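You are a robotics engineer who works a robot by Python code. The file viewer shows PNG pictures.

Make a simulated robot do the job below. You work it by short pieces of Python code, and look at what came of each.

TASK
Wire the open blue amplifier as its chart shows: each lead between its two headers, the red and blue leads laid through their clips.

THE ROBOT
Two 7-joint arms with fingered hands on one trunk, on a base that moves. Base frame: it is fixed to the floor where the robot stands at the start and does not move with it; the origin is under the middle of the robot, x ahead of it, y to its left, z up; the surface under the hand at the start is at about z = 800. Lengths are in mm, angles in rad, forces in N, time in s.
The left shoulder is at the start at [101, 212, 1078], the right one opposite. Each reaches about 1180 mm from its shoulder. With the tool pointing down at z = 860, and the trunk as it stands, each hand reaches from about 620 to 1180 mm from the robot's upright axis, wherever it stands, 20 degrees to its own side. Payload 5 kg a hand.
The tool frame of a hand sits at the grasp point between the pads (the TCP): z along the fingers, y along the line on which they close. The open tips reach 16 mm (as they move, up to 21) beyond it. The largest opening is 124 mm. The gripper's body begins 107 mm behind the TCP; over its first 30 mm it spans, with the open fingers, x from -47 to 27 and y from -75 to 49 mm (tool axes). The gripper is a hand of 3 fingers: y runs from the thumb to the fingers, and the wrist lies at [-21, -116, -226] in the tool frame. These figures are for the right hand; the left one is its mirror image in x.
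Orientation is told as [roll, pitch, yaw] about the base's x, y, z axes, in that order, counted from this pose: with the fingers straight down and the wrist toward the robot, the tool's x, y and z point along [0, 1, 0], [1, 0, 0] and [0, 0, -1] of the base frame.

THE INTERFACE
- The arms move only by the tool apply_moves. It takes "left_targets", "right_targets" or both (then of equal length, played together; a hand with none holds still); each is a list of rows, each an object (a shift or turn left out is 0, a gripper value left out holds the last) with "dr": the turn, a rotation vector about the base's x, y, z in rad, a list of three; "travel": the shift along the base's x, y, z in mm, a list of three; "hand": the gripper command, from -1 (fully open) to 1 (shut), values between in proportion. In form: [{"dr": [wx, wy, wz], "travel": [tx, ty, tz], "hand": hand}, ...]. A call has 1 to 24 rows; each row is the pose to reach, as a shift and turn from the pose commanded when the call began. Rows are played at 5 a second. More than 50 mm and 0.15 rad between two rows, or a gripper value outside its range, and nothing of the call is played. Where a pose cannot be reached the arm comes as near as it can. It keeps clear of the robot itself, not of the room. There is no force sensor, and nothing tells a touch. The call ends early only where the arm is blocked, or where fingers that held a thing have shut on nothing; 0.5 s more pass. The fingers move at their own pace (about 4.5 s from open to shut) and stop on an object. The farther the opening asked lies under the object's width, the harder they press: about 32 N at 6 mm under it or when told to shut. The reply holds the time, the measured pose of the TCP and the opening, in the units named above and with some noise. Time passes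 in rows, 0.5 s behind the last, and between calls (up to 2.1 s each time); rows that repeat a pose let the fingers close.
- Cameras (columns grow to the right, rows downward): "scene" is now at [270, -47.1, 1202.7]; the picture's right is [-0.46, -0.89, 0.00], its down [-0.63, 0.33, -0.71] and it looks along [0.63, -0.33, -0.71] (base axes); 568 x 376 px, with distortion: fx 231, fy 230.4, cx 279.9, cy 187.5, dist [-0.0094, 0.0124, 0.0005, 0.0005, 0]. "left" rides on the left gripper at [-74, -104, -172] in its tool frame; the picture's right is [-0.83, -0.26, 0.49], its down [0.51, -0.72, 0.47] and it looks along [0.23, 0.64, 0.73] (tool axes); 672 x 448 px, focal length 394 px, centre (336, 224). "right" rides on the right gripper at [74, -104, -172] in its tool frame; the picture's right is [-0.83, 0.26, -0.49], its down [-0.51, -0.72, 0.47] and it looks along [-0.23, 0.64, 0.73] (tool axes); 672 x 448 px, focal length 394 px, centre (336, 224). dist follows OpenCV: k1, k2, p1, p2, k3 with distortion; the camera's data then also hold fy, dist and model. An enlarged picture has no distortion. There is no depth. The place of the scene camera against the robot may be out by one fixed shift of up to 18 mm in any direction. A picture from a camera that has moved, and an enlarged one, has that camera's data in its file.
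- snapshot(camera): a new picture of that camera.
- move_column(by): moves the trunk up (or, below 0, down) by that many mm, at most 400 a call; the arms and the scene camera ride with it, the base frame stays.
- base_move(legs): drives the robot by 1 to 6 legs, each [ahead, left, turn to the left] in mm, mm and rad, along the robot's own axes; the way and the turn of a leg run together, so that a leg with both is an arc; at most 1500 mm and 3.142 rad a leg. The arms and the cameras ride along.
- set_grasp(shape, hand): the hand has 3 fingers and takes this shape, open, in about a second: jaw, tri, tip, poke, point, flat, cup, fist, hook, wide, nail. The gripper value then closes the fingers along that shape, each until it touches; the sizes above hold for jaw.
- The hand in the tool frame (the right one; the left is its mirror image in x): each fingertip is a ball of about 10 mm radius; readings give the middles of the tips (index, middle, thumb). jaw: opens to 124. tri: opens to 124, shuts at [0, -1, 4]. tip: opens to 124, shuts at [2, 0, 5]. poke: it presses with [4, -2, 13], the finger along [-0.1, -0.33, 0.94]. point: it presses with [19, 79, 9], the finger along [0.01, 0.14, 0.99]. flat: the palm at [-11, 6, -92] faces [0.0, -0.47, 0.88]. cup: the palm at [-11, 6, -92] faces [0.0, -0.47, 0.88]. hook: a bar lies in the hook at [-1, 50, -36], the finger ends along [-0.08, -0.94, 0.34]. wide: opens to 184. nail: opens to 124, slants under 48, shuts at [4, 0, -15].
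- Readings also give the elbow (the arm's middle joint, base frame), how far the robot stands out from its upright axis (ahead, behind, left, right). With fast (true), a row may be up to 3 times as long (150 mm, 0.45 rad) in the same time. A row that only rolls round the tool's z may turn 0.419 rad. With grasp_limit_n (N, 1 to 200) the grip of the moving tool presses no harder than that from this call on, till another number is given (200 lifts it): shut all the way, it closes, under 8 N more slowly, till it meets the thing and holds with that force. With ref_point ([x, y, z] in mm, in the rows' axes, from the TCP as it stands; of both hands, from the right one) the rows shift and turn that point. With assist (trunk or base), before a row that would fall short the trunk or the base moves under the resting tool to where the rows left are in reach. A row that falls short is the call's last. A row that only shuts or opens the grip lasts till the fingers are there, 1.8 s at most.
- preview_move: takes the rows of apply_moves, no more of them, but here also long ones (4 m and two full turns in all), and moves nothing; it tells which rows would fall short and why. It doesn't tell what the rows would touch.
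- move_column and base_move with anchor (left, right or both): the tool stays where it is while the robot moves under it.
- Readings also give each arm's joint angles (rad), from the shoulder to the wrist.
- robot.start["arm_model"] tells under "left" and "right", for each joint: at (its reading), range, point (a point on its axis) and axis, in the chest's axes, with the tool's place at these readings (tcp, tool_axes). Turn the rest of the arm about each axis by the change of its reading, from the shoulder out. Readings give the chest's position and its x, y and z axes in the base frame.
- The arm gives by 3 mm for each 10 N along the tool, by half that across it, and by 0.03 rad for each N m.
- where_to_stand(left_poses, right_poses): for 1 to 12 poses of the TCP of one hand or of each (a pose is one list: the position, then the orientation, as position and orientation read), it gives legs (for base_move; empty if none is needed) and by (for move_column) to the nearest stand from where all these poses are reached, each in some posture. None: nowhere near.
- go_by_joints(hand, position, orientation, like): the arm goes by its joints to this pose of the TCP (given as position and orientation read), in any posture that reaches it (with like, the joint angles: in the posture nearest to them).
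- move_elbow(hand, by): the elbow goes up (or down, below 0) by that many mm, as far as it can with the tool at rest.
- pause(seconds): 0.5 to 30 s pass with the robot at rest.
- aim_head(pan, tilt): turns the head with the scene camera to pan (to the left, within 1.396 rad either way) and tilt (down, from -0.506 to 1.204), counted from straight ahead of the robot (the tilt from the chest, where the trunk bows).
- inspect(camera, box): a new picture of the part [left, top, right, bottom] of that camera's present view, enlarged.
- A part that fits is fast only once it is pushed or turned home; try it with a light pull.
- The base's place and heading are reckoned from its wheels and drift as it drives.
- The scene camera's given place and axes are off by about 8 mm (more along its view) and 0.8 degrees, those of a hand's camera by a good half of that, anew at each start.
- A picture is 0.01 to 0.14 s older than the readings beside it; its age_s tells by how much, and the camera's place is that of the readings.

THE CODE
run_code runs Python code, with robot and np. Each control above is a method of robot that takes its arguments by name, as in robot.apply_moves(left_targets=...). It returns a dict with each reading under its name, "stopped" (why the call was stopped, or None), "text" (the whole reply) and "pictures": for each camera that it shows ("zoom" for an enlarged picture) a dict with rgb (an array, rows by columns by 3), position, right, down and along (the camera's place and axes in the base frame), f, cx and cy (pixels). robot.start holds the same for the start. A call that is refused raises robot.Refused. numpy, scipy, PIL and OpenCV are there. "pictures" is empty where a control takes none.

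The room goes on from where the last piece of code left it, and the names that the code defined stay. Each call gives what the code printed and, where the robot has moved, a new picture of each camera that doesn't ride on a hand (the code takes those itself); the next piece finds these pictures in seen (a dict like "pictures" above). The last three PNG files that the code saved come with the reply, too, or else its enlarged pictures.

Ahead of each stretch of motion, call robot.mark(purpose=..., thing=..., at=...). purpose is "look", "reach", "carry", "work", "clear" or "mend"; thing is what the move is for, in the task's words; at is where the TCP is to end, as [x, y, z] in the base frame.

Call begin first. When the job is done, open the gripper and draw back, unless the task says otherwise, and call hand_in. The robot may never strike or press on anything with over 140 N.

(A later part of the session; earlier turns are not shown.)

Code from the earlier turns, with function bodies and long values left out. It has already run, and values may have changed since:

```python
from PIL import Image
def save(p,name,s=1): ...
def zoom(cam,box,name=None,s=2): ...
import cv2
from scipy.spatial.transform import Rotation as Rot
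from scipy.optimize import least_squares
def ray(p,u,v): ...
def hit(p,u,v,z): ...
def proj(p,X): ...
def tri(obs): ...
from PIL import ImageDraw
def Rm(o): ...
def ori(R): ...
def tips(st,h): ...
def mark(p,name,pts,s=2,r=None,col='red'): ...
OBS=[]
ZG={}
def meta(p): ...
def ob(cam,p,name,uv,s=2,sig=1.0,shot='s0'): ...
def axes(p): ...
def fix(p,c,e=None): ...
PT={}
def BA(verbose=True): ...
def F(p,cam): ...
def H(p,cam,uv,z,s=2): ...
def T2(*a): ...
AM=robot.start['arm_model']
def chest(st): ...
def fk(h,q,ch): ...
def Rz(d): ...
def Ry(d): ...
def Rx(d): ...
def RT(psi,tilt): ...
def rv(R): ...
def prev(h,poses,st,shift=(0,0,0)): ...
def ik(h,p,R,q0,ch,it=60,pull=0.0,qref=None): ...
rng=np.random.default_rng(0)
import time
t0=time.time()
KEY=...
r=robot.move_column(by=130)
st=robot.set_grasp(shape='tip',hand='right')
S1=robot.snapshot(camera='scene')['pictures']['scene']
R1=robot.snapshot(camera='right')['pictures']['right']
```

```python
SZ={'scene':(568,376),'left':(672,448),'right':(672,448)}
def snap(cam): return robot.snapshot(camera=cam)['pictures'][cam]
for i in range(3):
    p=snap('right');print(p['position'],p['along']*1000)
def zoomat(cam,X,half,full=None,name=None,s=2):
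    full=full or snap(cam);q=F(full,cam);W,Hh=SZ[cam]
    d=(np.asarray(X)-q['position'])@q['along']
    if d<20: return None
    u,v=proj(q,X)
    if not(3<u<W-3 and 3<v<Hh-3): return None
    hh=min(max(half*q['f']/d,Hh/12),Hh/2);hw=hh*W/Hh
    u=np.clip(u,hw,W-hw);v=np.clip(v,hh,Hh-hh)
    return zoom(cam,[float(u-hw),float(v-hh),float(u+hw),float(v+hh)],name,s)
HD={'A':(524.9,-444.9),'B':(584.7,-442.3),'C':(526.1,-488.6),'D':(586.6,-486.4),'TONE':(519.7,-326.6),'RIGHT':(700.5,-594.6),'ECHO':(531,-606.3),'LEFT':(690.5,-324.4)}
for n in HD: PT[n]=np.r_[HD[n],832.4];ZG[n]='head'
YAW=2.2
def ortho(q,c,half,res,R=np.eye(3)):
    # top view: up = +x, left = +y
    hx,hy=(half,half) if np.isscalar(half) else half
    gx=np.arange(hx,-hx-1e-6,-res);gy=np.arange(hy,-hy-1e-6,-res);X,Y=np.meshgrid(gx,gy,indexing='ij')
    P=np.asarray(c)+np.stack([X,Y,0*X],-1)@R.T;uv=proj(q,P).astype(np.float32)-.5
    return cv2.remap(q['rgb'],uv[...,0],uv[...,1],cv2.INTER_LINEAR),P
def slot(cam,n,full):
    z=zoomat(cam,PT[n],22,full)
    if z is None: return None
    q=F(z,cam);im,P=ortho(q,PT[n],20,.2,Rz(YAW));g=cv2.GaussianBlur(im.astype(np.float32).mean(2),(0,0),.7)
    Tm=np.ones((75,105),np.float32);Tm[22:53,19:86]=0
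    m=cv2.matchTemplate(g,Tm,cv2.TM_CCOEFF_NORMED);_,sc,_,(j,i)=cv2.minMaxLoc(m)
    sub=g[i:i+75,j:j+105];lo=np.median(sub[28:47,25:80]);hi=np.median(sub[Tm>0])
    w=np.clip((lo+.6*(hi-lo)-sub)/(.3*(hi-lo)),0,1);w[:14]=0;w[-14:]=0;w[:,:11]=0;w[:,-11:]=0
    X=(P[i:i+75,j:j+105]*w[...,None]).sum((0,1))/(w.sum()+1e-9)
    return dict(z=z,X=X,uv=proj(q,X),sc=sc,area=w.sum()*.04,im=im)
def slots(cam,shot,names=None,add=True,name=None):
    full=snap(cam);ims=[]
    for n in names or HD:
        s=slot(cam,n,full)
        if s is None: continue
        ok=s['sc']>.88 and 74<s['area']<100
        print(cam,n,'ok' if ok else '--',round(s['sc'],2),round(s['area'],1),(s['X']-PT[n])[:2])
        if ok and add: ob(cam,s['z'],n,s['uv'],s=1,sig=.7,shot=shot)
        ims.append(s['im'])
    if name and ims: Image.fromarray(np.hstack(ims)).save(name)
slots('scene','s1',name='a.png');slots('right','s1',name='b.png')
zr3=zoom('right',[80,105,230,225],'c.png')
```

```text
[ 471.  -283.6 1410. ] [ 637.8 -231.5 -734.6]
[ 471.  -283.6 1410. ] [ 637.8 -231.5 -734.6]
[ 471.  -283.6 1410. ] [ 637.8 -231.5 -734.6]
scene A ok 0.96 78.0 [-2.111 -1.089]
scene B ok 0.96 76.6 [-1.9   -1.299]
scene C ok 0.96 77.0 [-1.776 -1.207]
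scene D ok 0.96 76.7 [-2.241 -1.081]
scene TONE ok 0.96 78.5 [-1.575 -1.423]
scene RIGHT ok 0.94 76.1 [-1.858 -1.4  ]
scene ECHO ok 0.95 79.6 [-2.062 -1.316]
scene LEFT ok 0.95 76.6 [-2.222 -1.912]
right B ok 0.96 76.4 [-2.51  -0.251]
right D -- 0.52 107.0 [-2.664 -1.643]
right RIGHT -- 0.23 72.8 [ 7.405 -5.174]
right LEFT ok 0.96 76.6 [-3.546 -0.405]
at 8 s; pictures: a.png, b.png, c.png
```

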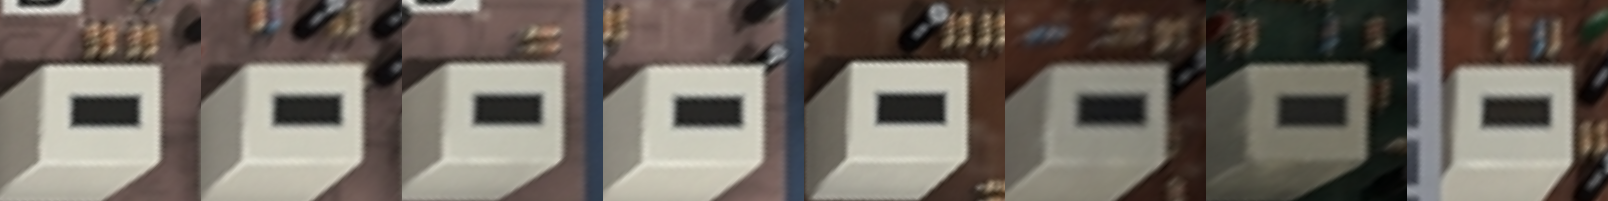

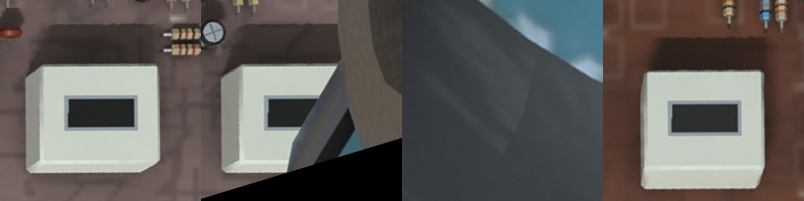

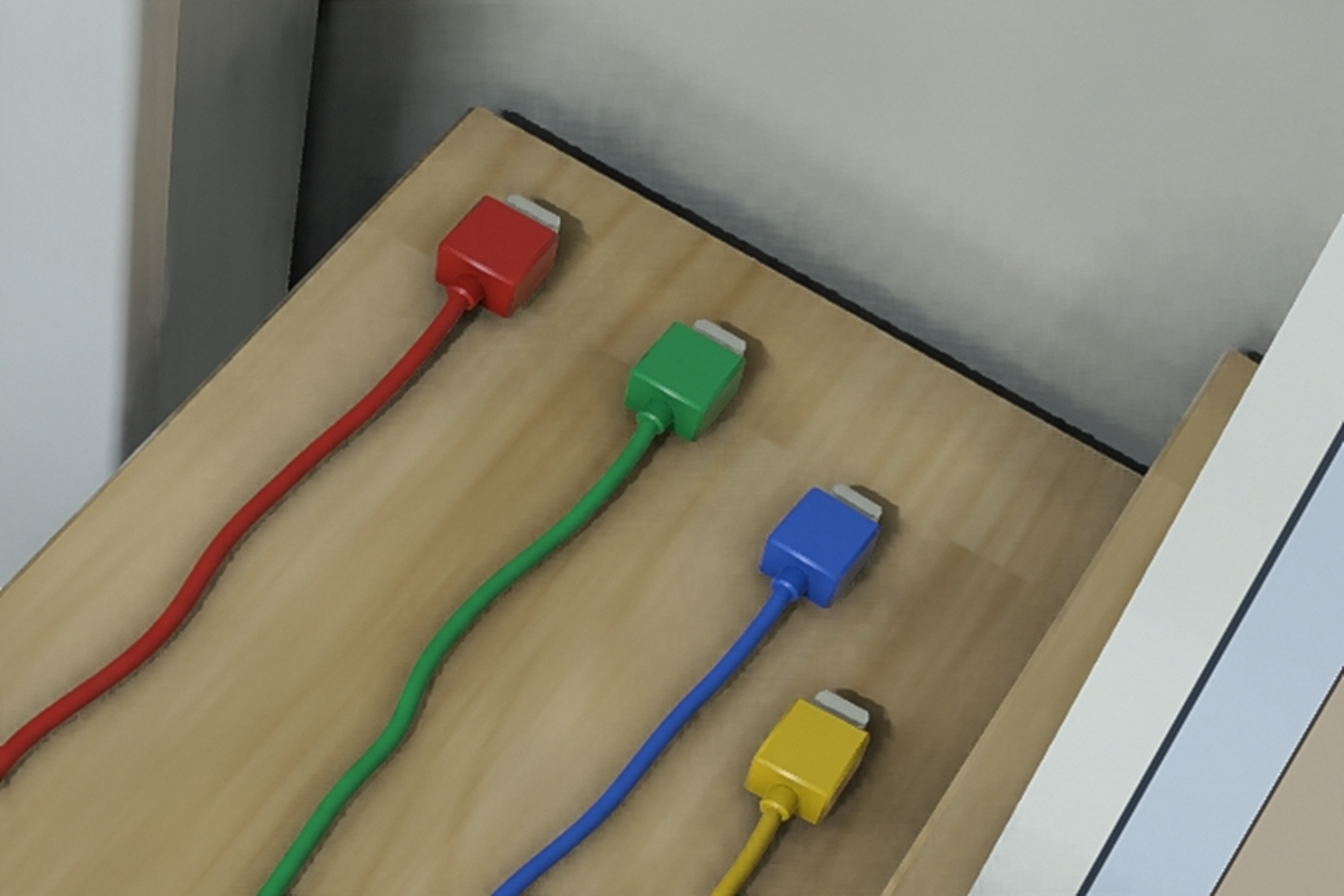

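```python
from scipy.spatial import ConvexHull
from scipy.ndimage import map_coordinates
import itertools
# plug frame: x = tongue direction, y = width, z = thickness
def boxpts(h,b):
    P=[]
    for s in itertools.product((-1,1),repeat=3):
        for k in range(3):
            v=np.array(h,float)-b;v[k]=h[k];P.append(v*s)
    return np.array(P)
BODY=boxpts((10,9,7),.6)
TL=10.
def tongue(): return np.array([[x,sy*w,sz*t] for x,w,t in((10,6.5,2.75),(10+TL-3,6.5,2.75),(10+TL,5.3,1.55)) for sy,sz in((1,1),(1,-1),(-1,-1),(-1,1))])
def cscore(rgb,col):
    a=cv2.GaussianBlur(rgb.astype(np.float32),(0,0),.6);r,g,b=a[...,0],a[...,1],a[...,2];s=r+g+b+15
    if col=='red': return (r-2*g)/s
    if col=='blue': return (b-1.75*g)/s
    if col=='green': return np.minimum(g-1.45*r,g-1.2*b)/s
    if col=='yel': return np.minimum(g-2.6*b,2*(g-.62*r))/s
def edgepts(q,sc,c,R,rng_mm):
    P=c+BODY@R.T;uv=proj(q,P);hv=ConvexHull(uv).vertices;px=q['f']/((c-q['position'])@q['along']);out=[]
    for a,b in zip(hv,np.roll(hv,-1)):
        if np.linalg.norm(BODY[a]-BODY[b])<5: continue
        d=uv[b]-uv[a];n=np.array([d[1],-d[0]])/np.linalg.norm(d)
        for t in np.linspace(.08,.92,12):
            m=uv[a]+t*d;s=np.arange(-rng_mm*px,rng_mm*px,.5);L=m+s[:,None]*n
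            v=map_coordinates(sc,[L[:,1]-.5,L[:,0]-.5],order=1,mode='nearest');k=np.where((v[:-1]>0)&(v[1:]<=0))[0]
            if len(k)==0: continue
            k=k[-1];out.append((BODY[a]+t*(BODY[b]-BODY[a]),m+(s[k]+.5*v[k]/(v[k]-v[k+1]))*n,n/px))
    return [np.array(x) for x in zip(*out)] if out else None
def fitplug(qs,col,c0,R0,sig,rngs=(6,4,2.5,1.5,1,1)):
    scs=[cscore(q['rgb'],col) for q in qs];x=np.zeros(6);sig=np.array(sig,float)
    pose=lambda x:(c0+R0@x[:3],R0@Rot.from_rotvec(x[3:]).as_matrix())
    for rg in rngs:
        E=[(q,edgepts(q,sc,*pose(x),rg)) for q,sc in zip(qs,scs)];E=[e for e in E if e[1] is not None]
        def res(x):
            c,R=pose(x);return np.concatenate([((proj(q,c+e[0]@R.T)-e[1])*e[2]).sum(1) for q,e in E])
        def f(x):
            r=res(x);k=rg/6;return np.r_[np.sign(r)*k*np.sqrt(np.log1p((r/k)**2))/.25,x/sig]
        x=least_squares(f,x,x_scale=np.minimum(sig,[1,1,1,.1,.1,.1])).x
    r=res(x);print('  fit',col,len(r),'pts, med',np.median(np.abs(r)).round(2),'x',x[:3].round(2),np.degrees(x[3:]).round(1))
    return pose(x)
def wire(d,q,P,edges,s,col):
    uv=proj(q,P)*s
    for a,b in edges: d.line([*uv[a],*uv[b]],fill=col)
BOX8=np.array(list(itertools.product((-1,1),repeat=3)),float);BE=[(a,b) for a in range(8) for b in range(a) if np.abs(BOX8[a]-BOX8[b]).sum()==2]
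TE=[(4*k+i,4*k+(i+1)%4) for k in (0,2) for i in range(4)]+[(i,i+4) for i in range(8)]
def over(q,plugs=(),heads=(),pts=(),s=2,name=None):
    im=Image.fromarray(q['rgb']).resize((int(q['rgb'].shape[1]*s),int(q['rgb'].shape[0]*s)),Image.LANCZOS);d=ImageDraw.Draw(im)
    for c,R in plugs:
        wire(d,q,c+(BOX8*[10,9,7])@R.T,BE,s,'cyan');wire(d,q,c+tongue()@R.T,TE,s,'magenta')
    for X in heads: wire(d,q,X+np.array([[3.5,7.3,0],[3.5,-7.3,0],[-3.5,-7.3,0],[-3.5,7.3,0]])@Rz(YAW).T,[(0,1),(1,2),(2,3),(3,0)],s,'lime')
    for X in pts:
        u,v=proj(q,X)*s;rr=abs(10*q['f']*s/((X-q['position'])@q['along']));d.ellipse([u-rr,v-rr,u+rr,v+rr],outline='orange')
    if name: im.save(name)
    return im
def sheet(ims,name,cols=2):
    w=max(i.width for i in ims);h=max(i.height for i in ims);S=Image.new('RGB',(w*min(cols,len(ims)),h*((len(ims)+cols-1)//cols)))
    for k,i in enumerate(ims): S.paste(i,(w*(k%cols),h*(k//cols)))
    S.save(name)
PL={'redN':((507.6,-96.2),182),'blueN':((481.8,-165.3),180),'yelN':((549.7,-210.6),182),'greenN':((623.4,-133.8),181),'redF':((924,-77.5),1),'greenF':((920.5,-126),1),'blueF':((899,-172.5),0),'yelF':((847,-199),1)}
PL={n:(np.r_[xy,809.3],Rz(a)) for n,(xy,a) in PL.items()}
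def plugs(cam,shot,names=None,add=True,name=None):
    full=snap(cam);ims=[]
    for n in names or PL:
        c=PT.get(n,PL[n][0])
        z=zoomat(cam,c,25,full)
        if z is None: continue
        q=F(z,cam);c,R=fitplug([q],n[:-1],c,PL[n][1],[5,5,.01,.001,.001,.1]);print(cam,n,c,np.degrees(np.arctan2(R[1,0],R[0,0])).round(1))
        PL[n]=(c,R)
        if add: ob(cam,z,n,proj(q,c),s=1,sig=max(.8,.25*q['f']/np.linalg.norm(c-q['position'])),shot=shot);ZG[n]='plugmid';PT.setdefault(n,c)
        u,v=proj(q,c);w=26*q['f']/((c-q['position'])@q['along']);ims.append(over(q,[(c,R)],s=200/w).crop([int(u*200/w-200),int(v*200/w-200),int(u*200/w+200),int(v*200/w+200)]))
    if name and ims: sheet(ims,name,4)
plugs('scene','s1',name='a.png');plugs('right','s1',name='b.png')
```

```text
fit red 48 pts, med 0.2 x [-1.19  0.39 -0.  ] [ 0.  -0.  -5.2]
scene redN [508.803 -96.548 809.3  ] 176.8
  fit blue 25 pts, med 0.28 x [-0.63  0.55 -0.  ] [ -0.   -0.  -11.1]
scene blueN [ 482.431 -165.845  809.3  ] 168.9
  fit yel 44 pts, med 0.21 x [-0.38  0.49 -0.  ] [ 0.  -0.  -5.5]
scene yelN [ 550.096 -211.079  809.3  ] 176.5
  fit green 34 pts, med 0.12 x [-0.99  0.33 -0.  ] [-0.  -0.  -5.1]
scene greenN [ 624.392 -134.112  809.3  ] 175.9
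  fit red 53 pts, med 0.19 x [ 1.63 -0.88 -0.  ] [-0.   0.  -4.6]
scene redF [925.643 -78.35  809.3  ] -3.6
  fit green 47 pts, med 0.14 x [ 1.02 -0.79 -0.  ] [ 0.   0.  -6.3]
scene greenF [ 921.529 -126.77   809.3  ] -5.3
  fit blue 34 pts, med 0.17 x [-0.49 -0.76 -0.  ] [ -0.    0.  -13.5]
scene blueF [ 898.511 -173.258  809.3  ] -13.5
  fit yel 59 pts, med 0.22 x [ 0.28 -0.83 -0.  ] [ 0.   0.  -4.6]
scene yelF [ 847.298 -199.82   809.3  ] -3.6
  fit yel 50 pts, med 0.16 x [ 0.69 -1.03 -0.  ] [ 0.   0.  13.3]
right yelN [ 549.468 -210.004  809.3  ] -170.2
  fit green 38 pts, med 0.08 x [-0.07 -3.92 -0.  ] [-0. -0.  6.]
right greenN [ 624.742 -130.203  809.3  ] -178.1
  fit red 46 pts, med 0.16 x [-3.07  2.69 -0.  ] [-0.  -0.  11.5]
right redF [922.749 -75.474 809.3  ] 7.9
  fit green 45 pts, med 0.08 x [-2.41  1.99 -0.  ] [-0.   0.   6.3]
right greenF [ 919.312 -124.567  809.3  ] 0.9
  fit blue 49 pts, med 0.23 x [-1.65  2.37 -0.  ] [-0.   0.  19.4]
right blueF [ 897.462 -170.574  809.3  ] 5.9
  fit yel 64 pts, med 0.23 x [-2.13  2.39 -0.  ] [0.  0.  9.3]
right yelF [ 845.326 -197.298  809.3  ] 5.7
at 12 s; pictures: a.png, b.png
```

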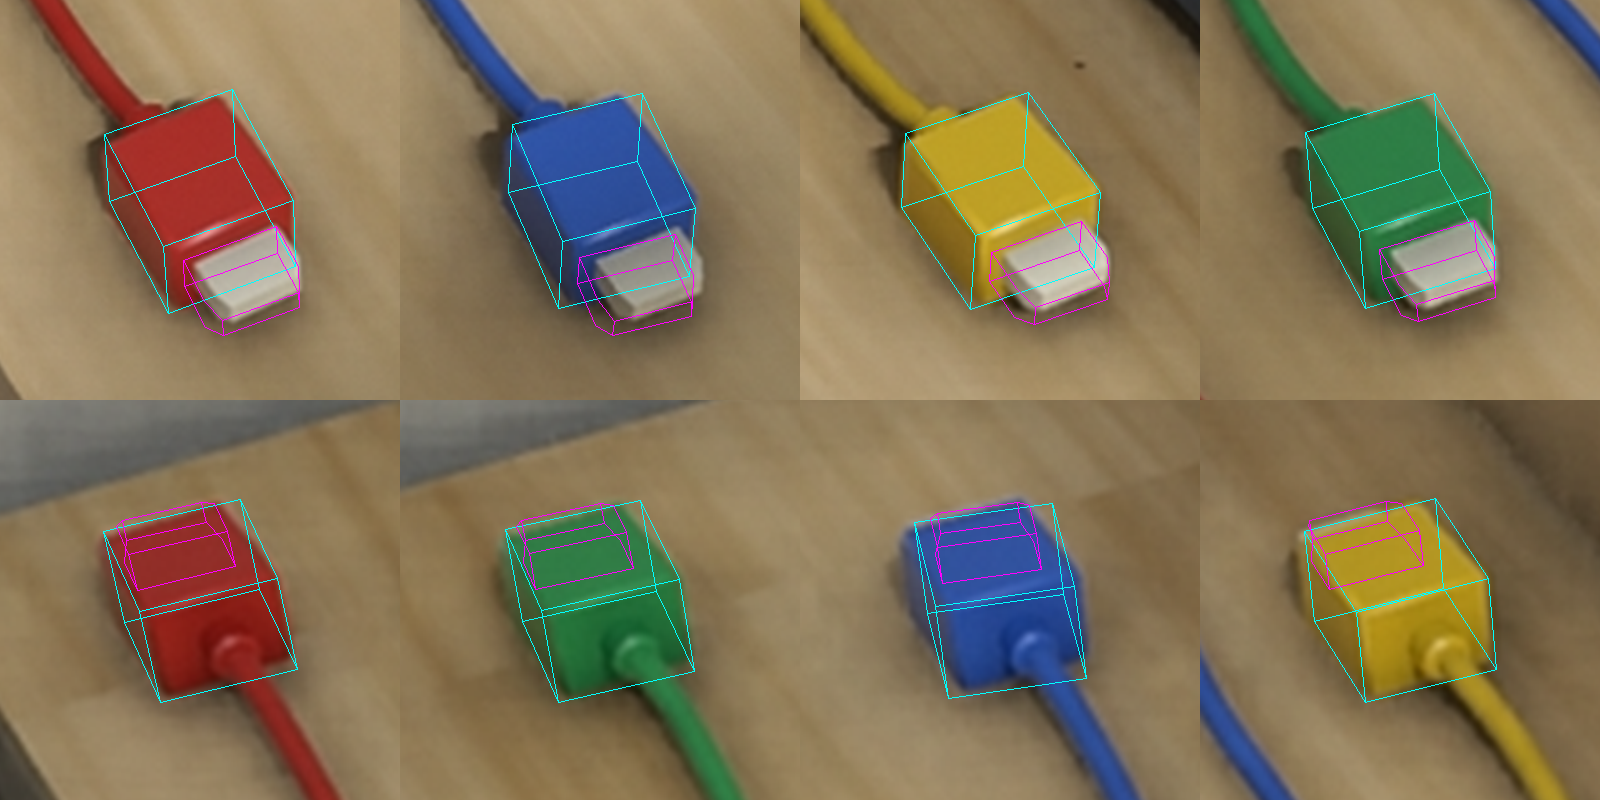

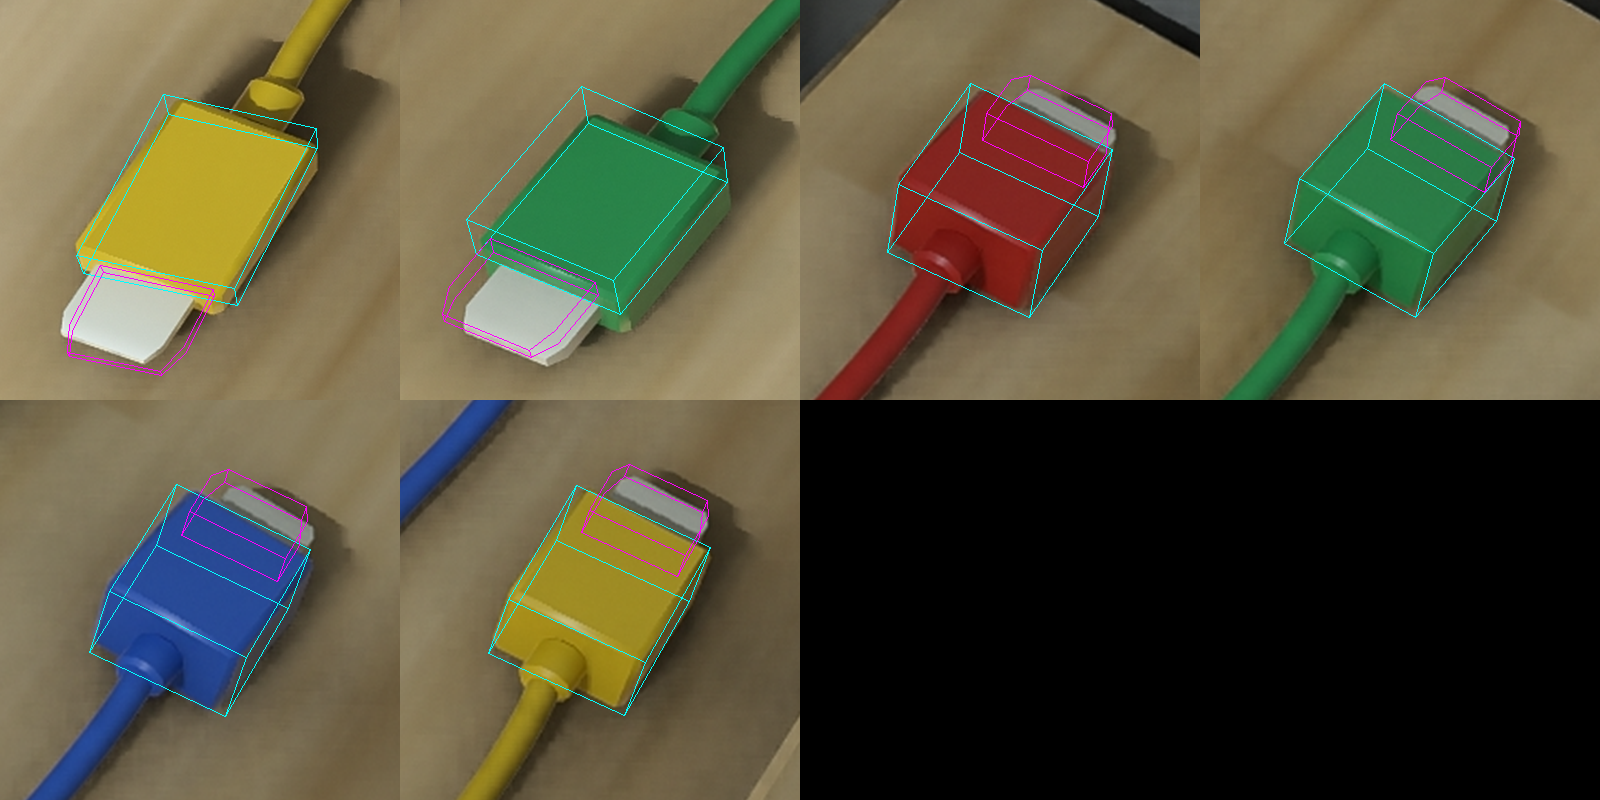

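```python
OBS=[o for o in OBS if o[2] not in PL]
for n in PL: PT.pop(n,None)
data=[]
for cam in ('scene','right'):
    full=snap(cam)
    for n in ('yelN','greenN','redF','greenF','yelF','redN'):
        z=zoomat(cam,PL[n][0],25,full)
        if z is not None: data.append((n,F(z,cam)))
import io,contextlib
DIM=np.array([10,8,6.5])
poses=[(PL[n][0].copy(),Rz(182 if n[-1]=='N' else 2)) for n,q in data]
for it in range(4):
    BODY=boxpts(DIM,.5)
    with contextlib.redirect_stdout(io.StringIO()):
        poses=[fitplug([q],n[:-1],*p,[5,5,.01,.001,.001,.02]) for (n,q),p in zip(data,poses)]
    E=[edgepts(q,cscore(q['rgb'],n[:-1]),*p,1.5) for (n,q),p in zip(data,poses)]
    def f(x):
        r=[]
        for k,((n,q),(c,R),e) in enumerate(zip(data,poses,E)):
            y=x[3+3*k:6+3*k];r.append(((proj(q,c+[y[0],y[1],0]+(e[0]*x[:3]/DIM)@(Rz(y[2])@R).T)-e[1])*e[2]).sum(1))
        return np.concatenate(r)
    s=least_squares(f,np.r_[DIM,np.zeros(3*len(data))],loss='cauchy',f_scale=.15);DIM=s.x[:3];print(DIM,np.median(np.abs(s.fun)))
print([np.degrees(np.arctan2(R[1,0],R[0,0])).round(1) for c,R in poses])
k=[i for i,(n,q) in enumerate(data) if n=='yelN'][1]
im,P=ortho(data[k][1],poses[k][0]+[0,0,2],25,.05,Rz(2));Image.fromarray(im).save('a.png')
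```

```text
[9.798 8.378 6.775] 0.11671765390135849
[9.854 8.402 6.726] 0.10800077858346635
[9.866 8.408 6.712] 0.10727581513915263
[9.868 8.409 6.709] 0.10725455062663428
[np.float64(-177.1), np.float64(-177.9), np.float64(-0.1), np.float64(1.8), np.float64(2.5), np.float64(-177.4), np.float64(-177.7), np.float64(-178.3), np.float64(2.8), np.float64(0.9), np.float64(2.6)]
at 15 s; pictures: a.png
```

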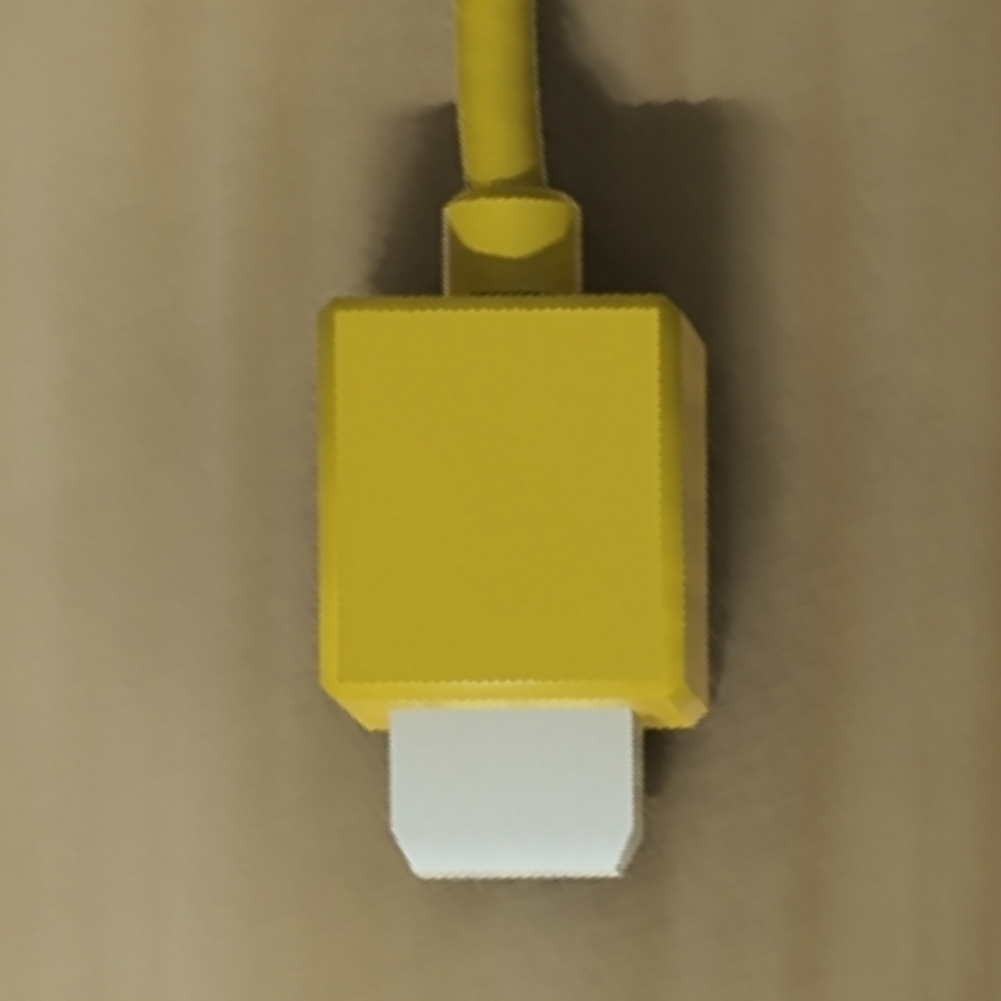

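```python
BODY=boxpts((10,9,7),.9)
def tongue(): return np.array([[x,sy*w,sz*t] for x,w,t in((10,6,2.3),(16,6,2.3),(18,5,1.3)) for sy,sz in((1,1),(1,-1),(-1,-1),(-1,1))])
def edgepts(q,sc,c,R,rng_mm):
    P=c+BODY@R.T;uv=proj(q,P);hv=ConvexHull(uv).vertices;px=q['f']/((c-q['position'])@q['along']);out=[]
    if 'lab' not in q: q['lab']=cv2.GaussianBlur(cv2.cvtColor(q['rgb'],cv2.COLOR_RGB2LAB).astype(np.float32),(0,0),.7)
    for a,b in zip(hv,np.roll(hv,-1)):
        if np.linalg.norm(BODY[a]-BODY[b])<5: continue
        d=uv[b]-uv[a];n=np.array([d[1],-d[0]])/np.linalg.norm(d)
        for t in np.linspace(.08,.92,12):
            m=uv[a]+t*d;s=np.arange(-rng_mm*px-3,rng_mm*px+4,.25);L=m+s[:,None]*n;co=[L[:,1]-.5,L[:,0]-.5]
            v=map_coordinates(sc,co,order=1,mode='nearest');k=np.where((v[:-1]>0)&(v[1:]<=0))[0]
            if len(k)==0: continue
            k=k[-1]
            g=sum(w*np.gradient(map_coordinates(q['lab'][...,i],co,order=1,mode='nearest'))**2 for i,w in enumerate((.3,1,1)))
            sl=slice(max(0,k-6),k+13);e=(s[sl]*g[sl]).sum()/(g[sl].sum()+1e-9)
            out.append((BODY[a]+t*(BODY[b]-BODY[a]),m+e*n,n/px))
    return [np.array(x) for x in zip(*out)] if out else None
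PL={n:(c,Rz(182 if n[-1]=='N' else 2)) for n,(c,R) in PL.items()}
PL['greenN']=(np.array([622,-133,809.3]),Rz(182))
plugs('right','s1',name='b.png');plugs('scene','s1',name='a.png')
# ---- motion helpers
CMD={'right':[np.array(st['right_position']),Rm([0,0.002,0.001])],'left':[np.array(st['left_position']),Rm([0,.001,0])]}
GR={'right':-1.,'left':-1.}
def plan(wps,h='right',step=40,rstep=.12,smooth=True,hand=None):
    ps=[CMD[h][0]]+[np.array(w[0],float) for w in wps];Rs=[CMD[h][1]]
    for w in wps: Rs.append(Rs[-1] if w[1] is None else w[1])
    P=[ps[0]];Q=[Rot.from_matrix(Rs[0]).as_quat()]
    for i in range(len(wps)):
        w=rv(Rs[i+1]@Rs[i].T);sp=wps[i][2] if len(wps[i])>2 else step
        n=max(1,int(np.ceil(10*max(np.linalg.norm(ps[i+1]-ps[i])/sp,np.linalg.norm(w)/rstep))))
        for t in np.arange(1,n+1)/n:
            P.append(ps[i]+t*(ps[i+1]-ps[i]));q=Rot.from_matrix(Rot.from_rotvec(w*t).as_matrix()@Rs[i]).as_quat();Q.append(q if q@Q[-1]>0 else -q)
    P=np.array(P);Q=np.array(Q)
    if smooth and len(P)>25:
        k=15;sm=lambda A:np.stack([np.convolve(np.r_[[a[0]]*(k-1),a,[a[-1]]*(k-1)],np.ones(k)/k,'valid') for a in A.T],1);P=sm(P);Q=sm(Q)
    n=int(np.ceil((len(P)-1)/10));idx=np.round(np.arange(1,n+1)*(len(P)-1)/n).astype(int)
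    return [(P[i],Rot.from_quat(Q[i]).as_matrix()) for i in idx]
def rows_of(poses,h,hand=None):
    p0,R0=CMD[h];rows=[dict(travel=(p-p0).tolist(),dr=rv(R@R0.T).tolist()) for p,R in poses]
    if hand is not None:
        for r in rows: r['hand']=float(hand)
    return rows
def pv(wps,h='right',**k):
    P=plan(wps,h,**k);P=[P[i] for i in np.unique(np.linspace(0,len(P)-1,min(len(P),24)).round().astype(int))]
    print(len(P),robot.preview_move(**{h+'_targets':rows_of(P,h)})['text'])
def go(wps,h='right',hand=None,opts={},**k):
    global st
    P=plan(wps,h,**k)
    for i in range(0,len(P),24):
        st=robot.apply_moves(**{h+'_targets':rows_of(P[i:i+24],h,hand)},**opts);CMD[h]=list(P[i:i+24][-1])
        if hand is not None: GR[h]=hand
        if st['stopped'] or 'short' in st['text']: print('STOPPED',st['text']);break
    rep(h);return not st['stopped']
def rep(h='right'):
    print('t',st['t'],'pos',st[h+'_position'],'err',(np.array(st[h+'_position'])-CMD[h][0]).round(1),np.degrees(rv(Rm(st[h+'_orientation'])@CMD[h][1].T)).round(2),'w',st[h+'_width'],'tips',st[h+'_fingertips'][::2],'\n  q',st[h+'_joint angles'],'elb',st[h+'_elbow'])
W=[((535,-130,960),RT(85,35)),((516,-96,850),RT(92,45),25)]
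pv(W+[((512,-96,816),RT(92,45))])
```

```text
fit yel 57 pts, med 0.11 x [0.65 0.28 0.  ] [-0.  -0.   0.3]
right yelN [ 548.827 -210.302  809.3  ] -177.7
  fit green 45 pts, med 0.11 x [-2.69 -2.76 -0.  ] [-0. -0. -0.]
right greenN [ 624.588 -130.146  809.3  ] -178.0
  fit red 52 pts, med 0.07 x [ 0.28 -0.19  0.  ] [-0.  -0.   0.5]
right redF [923.036 -75.655 809.3  ] 2.5
  fit green 56 pts, med 0.15 x [0.15 0.29 0.  ] [-0.  -0.  -0.2]
right greenF [ 919.449 -124.275  809.3  ] 1.8
  fit blue 65 pts, med 0.3 x [ 0.12  0.05 -0.  ] [ 0. -0.  1.]
right blueF [ 897.583 -170.524  809.3  ] 3.0
  fit yel 68 pts, med 0.05 x [ 0.31 -0.02 -0.  ] [0.  0.  0.8]
right yelF [ 845.636 -197.303  809.3  ] 2.8
  fit red 56 pts, med 0.09 x [ 0.12 -0.3  -0.  ] [0.  0.  0.1]
scene redN [508.671 -96.256 809.3  ] -177.9
  fit blue 42 pts, med 0.1 x [-5.47  5.02  0.  ] [ 0.   0.  -3.6]
scene blueN [ 488.07  -170.672  809.3  ] 178.4
  fit yel 54 pts, med 0.1 x [-1.56  0.78  0.  ] [0.  0.  1.3]
scene yelN [ 550.415 -211.02   809.3  ] -176.4
  fit green 48 pts, med 0.28 x [ 0.02  3.99 -0.  ] [ 0.   0.  -1.8]
scene greenN [ 624.703 -134.132  809.3  ] -179.9
  fit red 69 pts, med 0.24 x [ 2.44 -2.56 -0.  ] [-0.  -0.  -3.3]
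scene redF [925.586 -78.112 809.3  ] -0.8
  fit green 69 pts, med 0.23 x [ 2.42 -2.64  0.  ] [-0.  -0.  -3.5]
scene greenF [ 921.954 -126.836  809.3  ] -1.7
  fit blue 58 pts, med 0.07 x [ 2.23 -2.34 -0.  ] [ 0.  0. -3.]
scene blueF [ 899.935 -172.746  809.3  ] -0.1
  fit yel 68 pts, med 0.09 x [ 2.33 -2.33 -0.  ] [-0.  -0.  -1.1]
scene yelF [ 848.078 -199.519  809.3  ] 1.7
21 every row is in reach
right fingertips at the last pose, as now bent (base frame): [[508.0, -26.0, 815.0], [563.0, -99.0, 848.0], [514.0, -168.0, 815.0]]
at 20 s; pictures: scene, b.png, a.png
```

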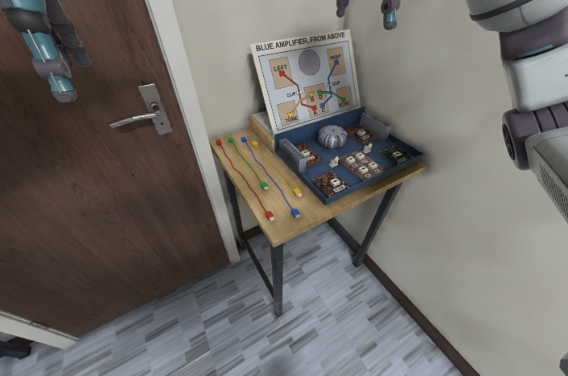

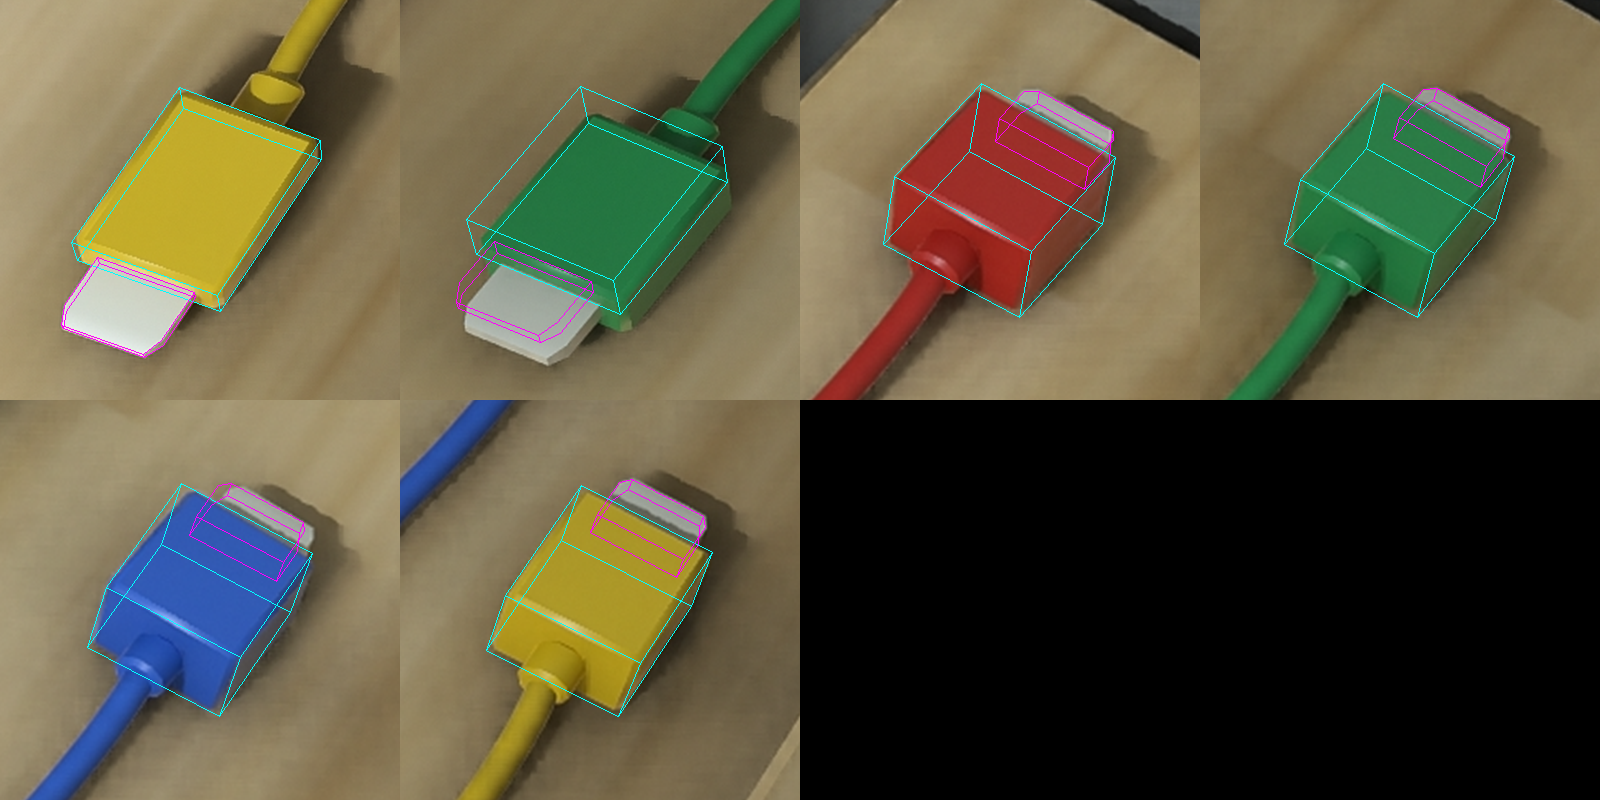

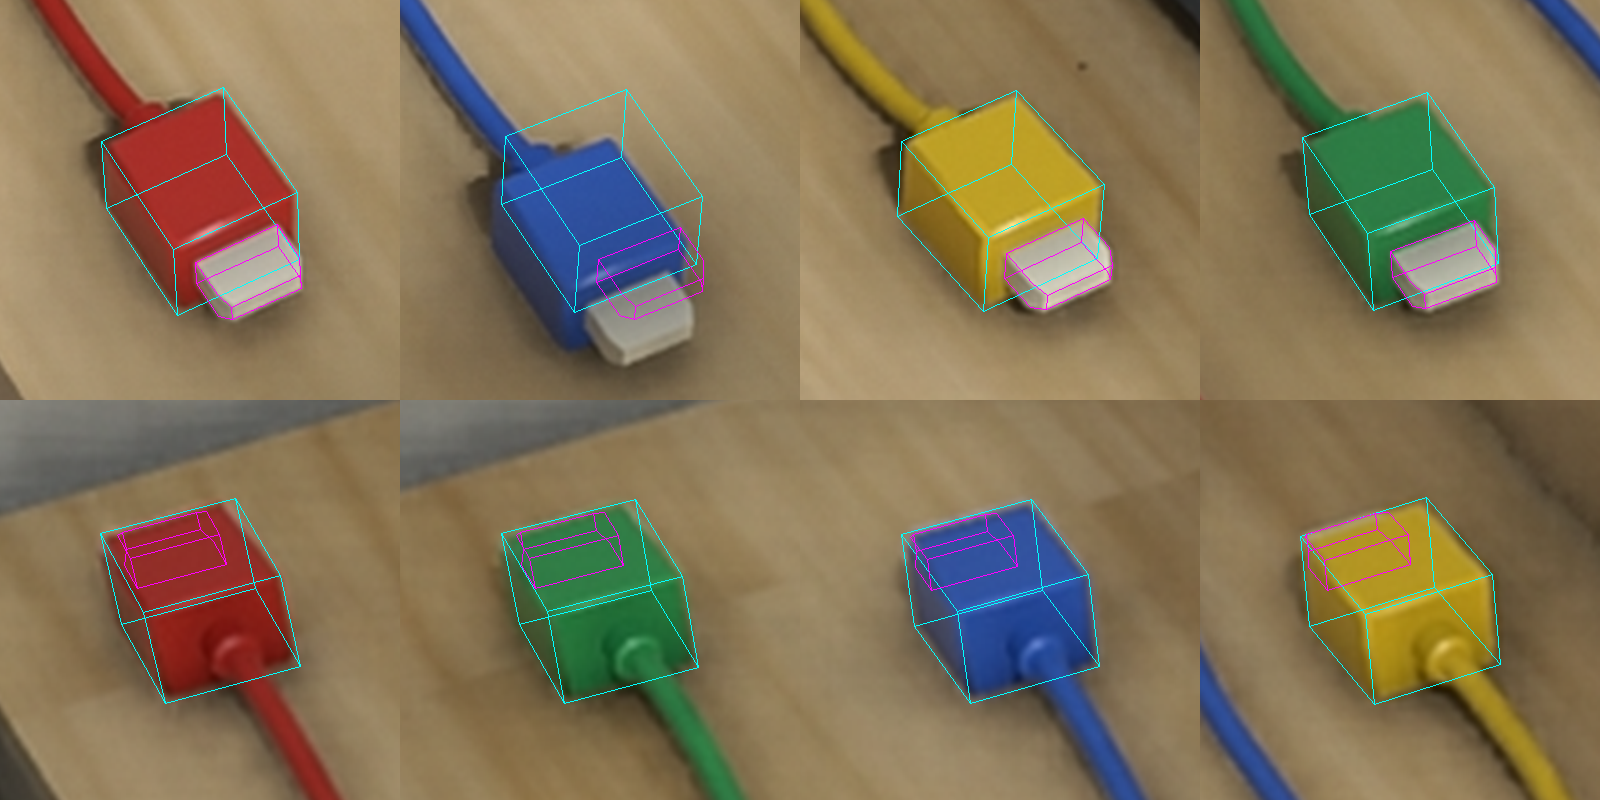

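```python
OBS=[o for o in OBS if (o[0],o[2]) not in (('right','greenN'),('scene','blueN'),('right','blueF'))]
PT['blueN']=np.array([482.5,-165.5,809.3]);PT['greenN']=np.array([623.5,-133.5,809.3])
def cscore(rgb,col):
    a=cv2.GaussianBlur(rgb.astype(np.float32),(0,0),.6);r,g,b=a[...,0],a[...,1],a[...,2];s=r+g+b+15
    if col=='red': return (r-2.1*g-4)/s
    if col=='blue': return (b-1.5*g-5)/s
    if col=='green': return (np.minimum(g-1.35*r,g-1.2*b)-2)/s
    if col=='yel': return (np.minimum(g-2.4*b,2*(g-.62*r))-2)/s
def coarse(q,col,c,R,lim=12):
    m=(cscore(q['rgb'],col)>0).astype(np.float32);uv=proj(q,c+BODY@R.T);px=q['f']/((c-q['position'])@q['along']);L=int(lim*px)
    T=np.zeros(m.shape,np.float32);cv2.fillConvexPoly(T,cv2.convexHull(uv.round().astype(np.int32)),1)
    if (q['position']-c)@R[:,0]>10: cv2.fillConvexPoly(T,cv2.convexHull(proj(q,c+tongue()@R.T).round().astype(np.int32)),0)
    s=cv2.matchTemplate(np.pad(m,L),T,cv2.TM_CCORR);j,i=cv2.minMaxLoc(s)[3]
    return hit(q,*(proj(q,c)+[j-L,i-L]),c[2])
def crop(q,c,half,size=400,**k):
    u,v=proj(q,c);s=size/2/(half*q['f']/((c-q['position'])@q['along']));h=size//2
    return over(q,s=s,**k).crop([int(u*s-h),int(v*s-h),int(u*s-h)+size,int(v*s-h)+size])
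def plugs(cam,shot,names=None,add=True,name=None):
    full=snap(cam);ims=[]
    for n in names or PL:
        c=PT.get(n,PL[n][0]);z=zoomat(cam,c,25,full)
        if z is None: continue
        q=F(z,cam)
        try: c,R=fitplug([q],n[:-1],coarse(q,n[:-1],c,PL[n][1]),PL[n][1],[5,5,.01,.001,.001,.05],rngs=(2,1.5,1,1))
        except Exception as e: print(n,'failed');continue
        print(cam,n,c,np.degrees(np.arctan2(R[1,0],R[0,0])).round(1));PL[n]=(c,R)
        if add: ob(cam,z,n,proj(q,c),s=1,sig=max(.8,.25*q['f']/np.linalg.norm(c-q['position'])),shot=shot);ZG[n]='plugmid';PT.setdefault(n,c)
        ims.append(crop(q,c,26,plugs=[(c,R)]))
    if name and ims: sheet(ims,name,4)
robot.mark(purpose='reach',thing='red lead, near plug',at=[512,-96,816])
go(W,hand=.3)
R2=snap('right');over(F(R2,'right'),pts=tips(st,'right')[::2],name='a.png',s=1.6)
plugs('right','s2',['redN','blueN','yelN','greenN'],name='b.png')
z=zoomat('scene',CMD['right'][0],60);over(F(z,'scene'),pts=tips(st,'right')[::2],name='c.png');zt2=z
```

```text
t 25.2 pos [518.4, -94.5, 850.6] err [2.4 1.5 0.6] [-0.17 -0.03 -0.21] w 41.0 tips [[1.3, 31.0, 5.4], [0.2, -32.7, 4.6]] 
  q [1.395, 0.693, -0.881, 1.421, 1.997, -1.848, -0.618] elb [298.0, -395.5, 972.1]
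  fit red 16 pts, med 0.26 x [-0.29  0.01 -0.  ] [ 0.  -0.  -0.9]
right redN [504.2   -87.086 809.3  ] -178.8
at 25 s; pictures: scene, a.png, b.png, c.png
```

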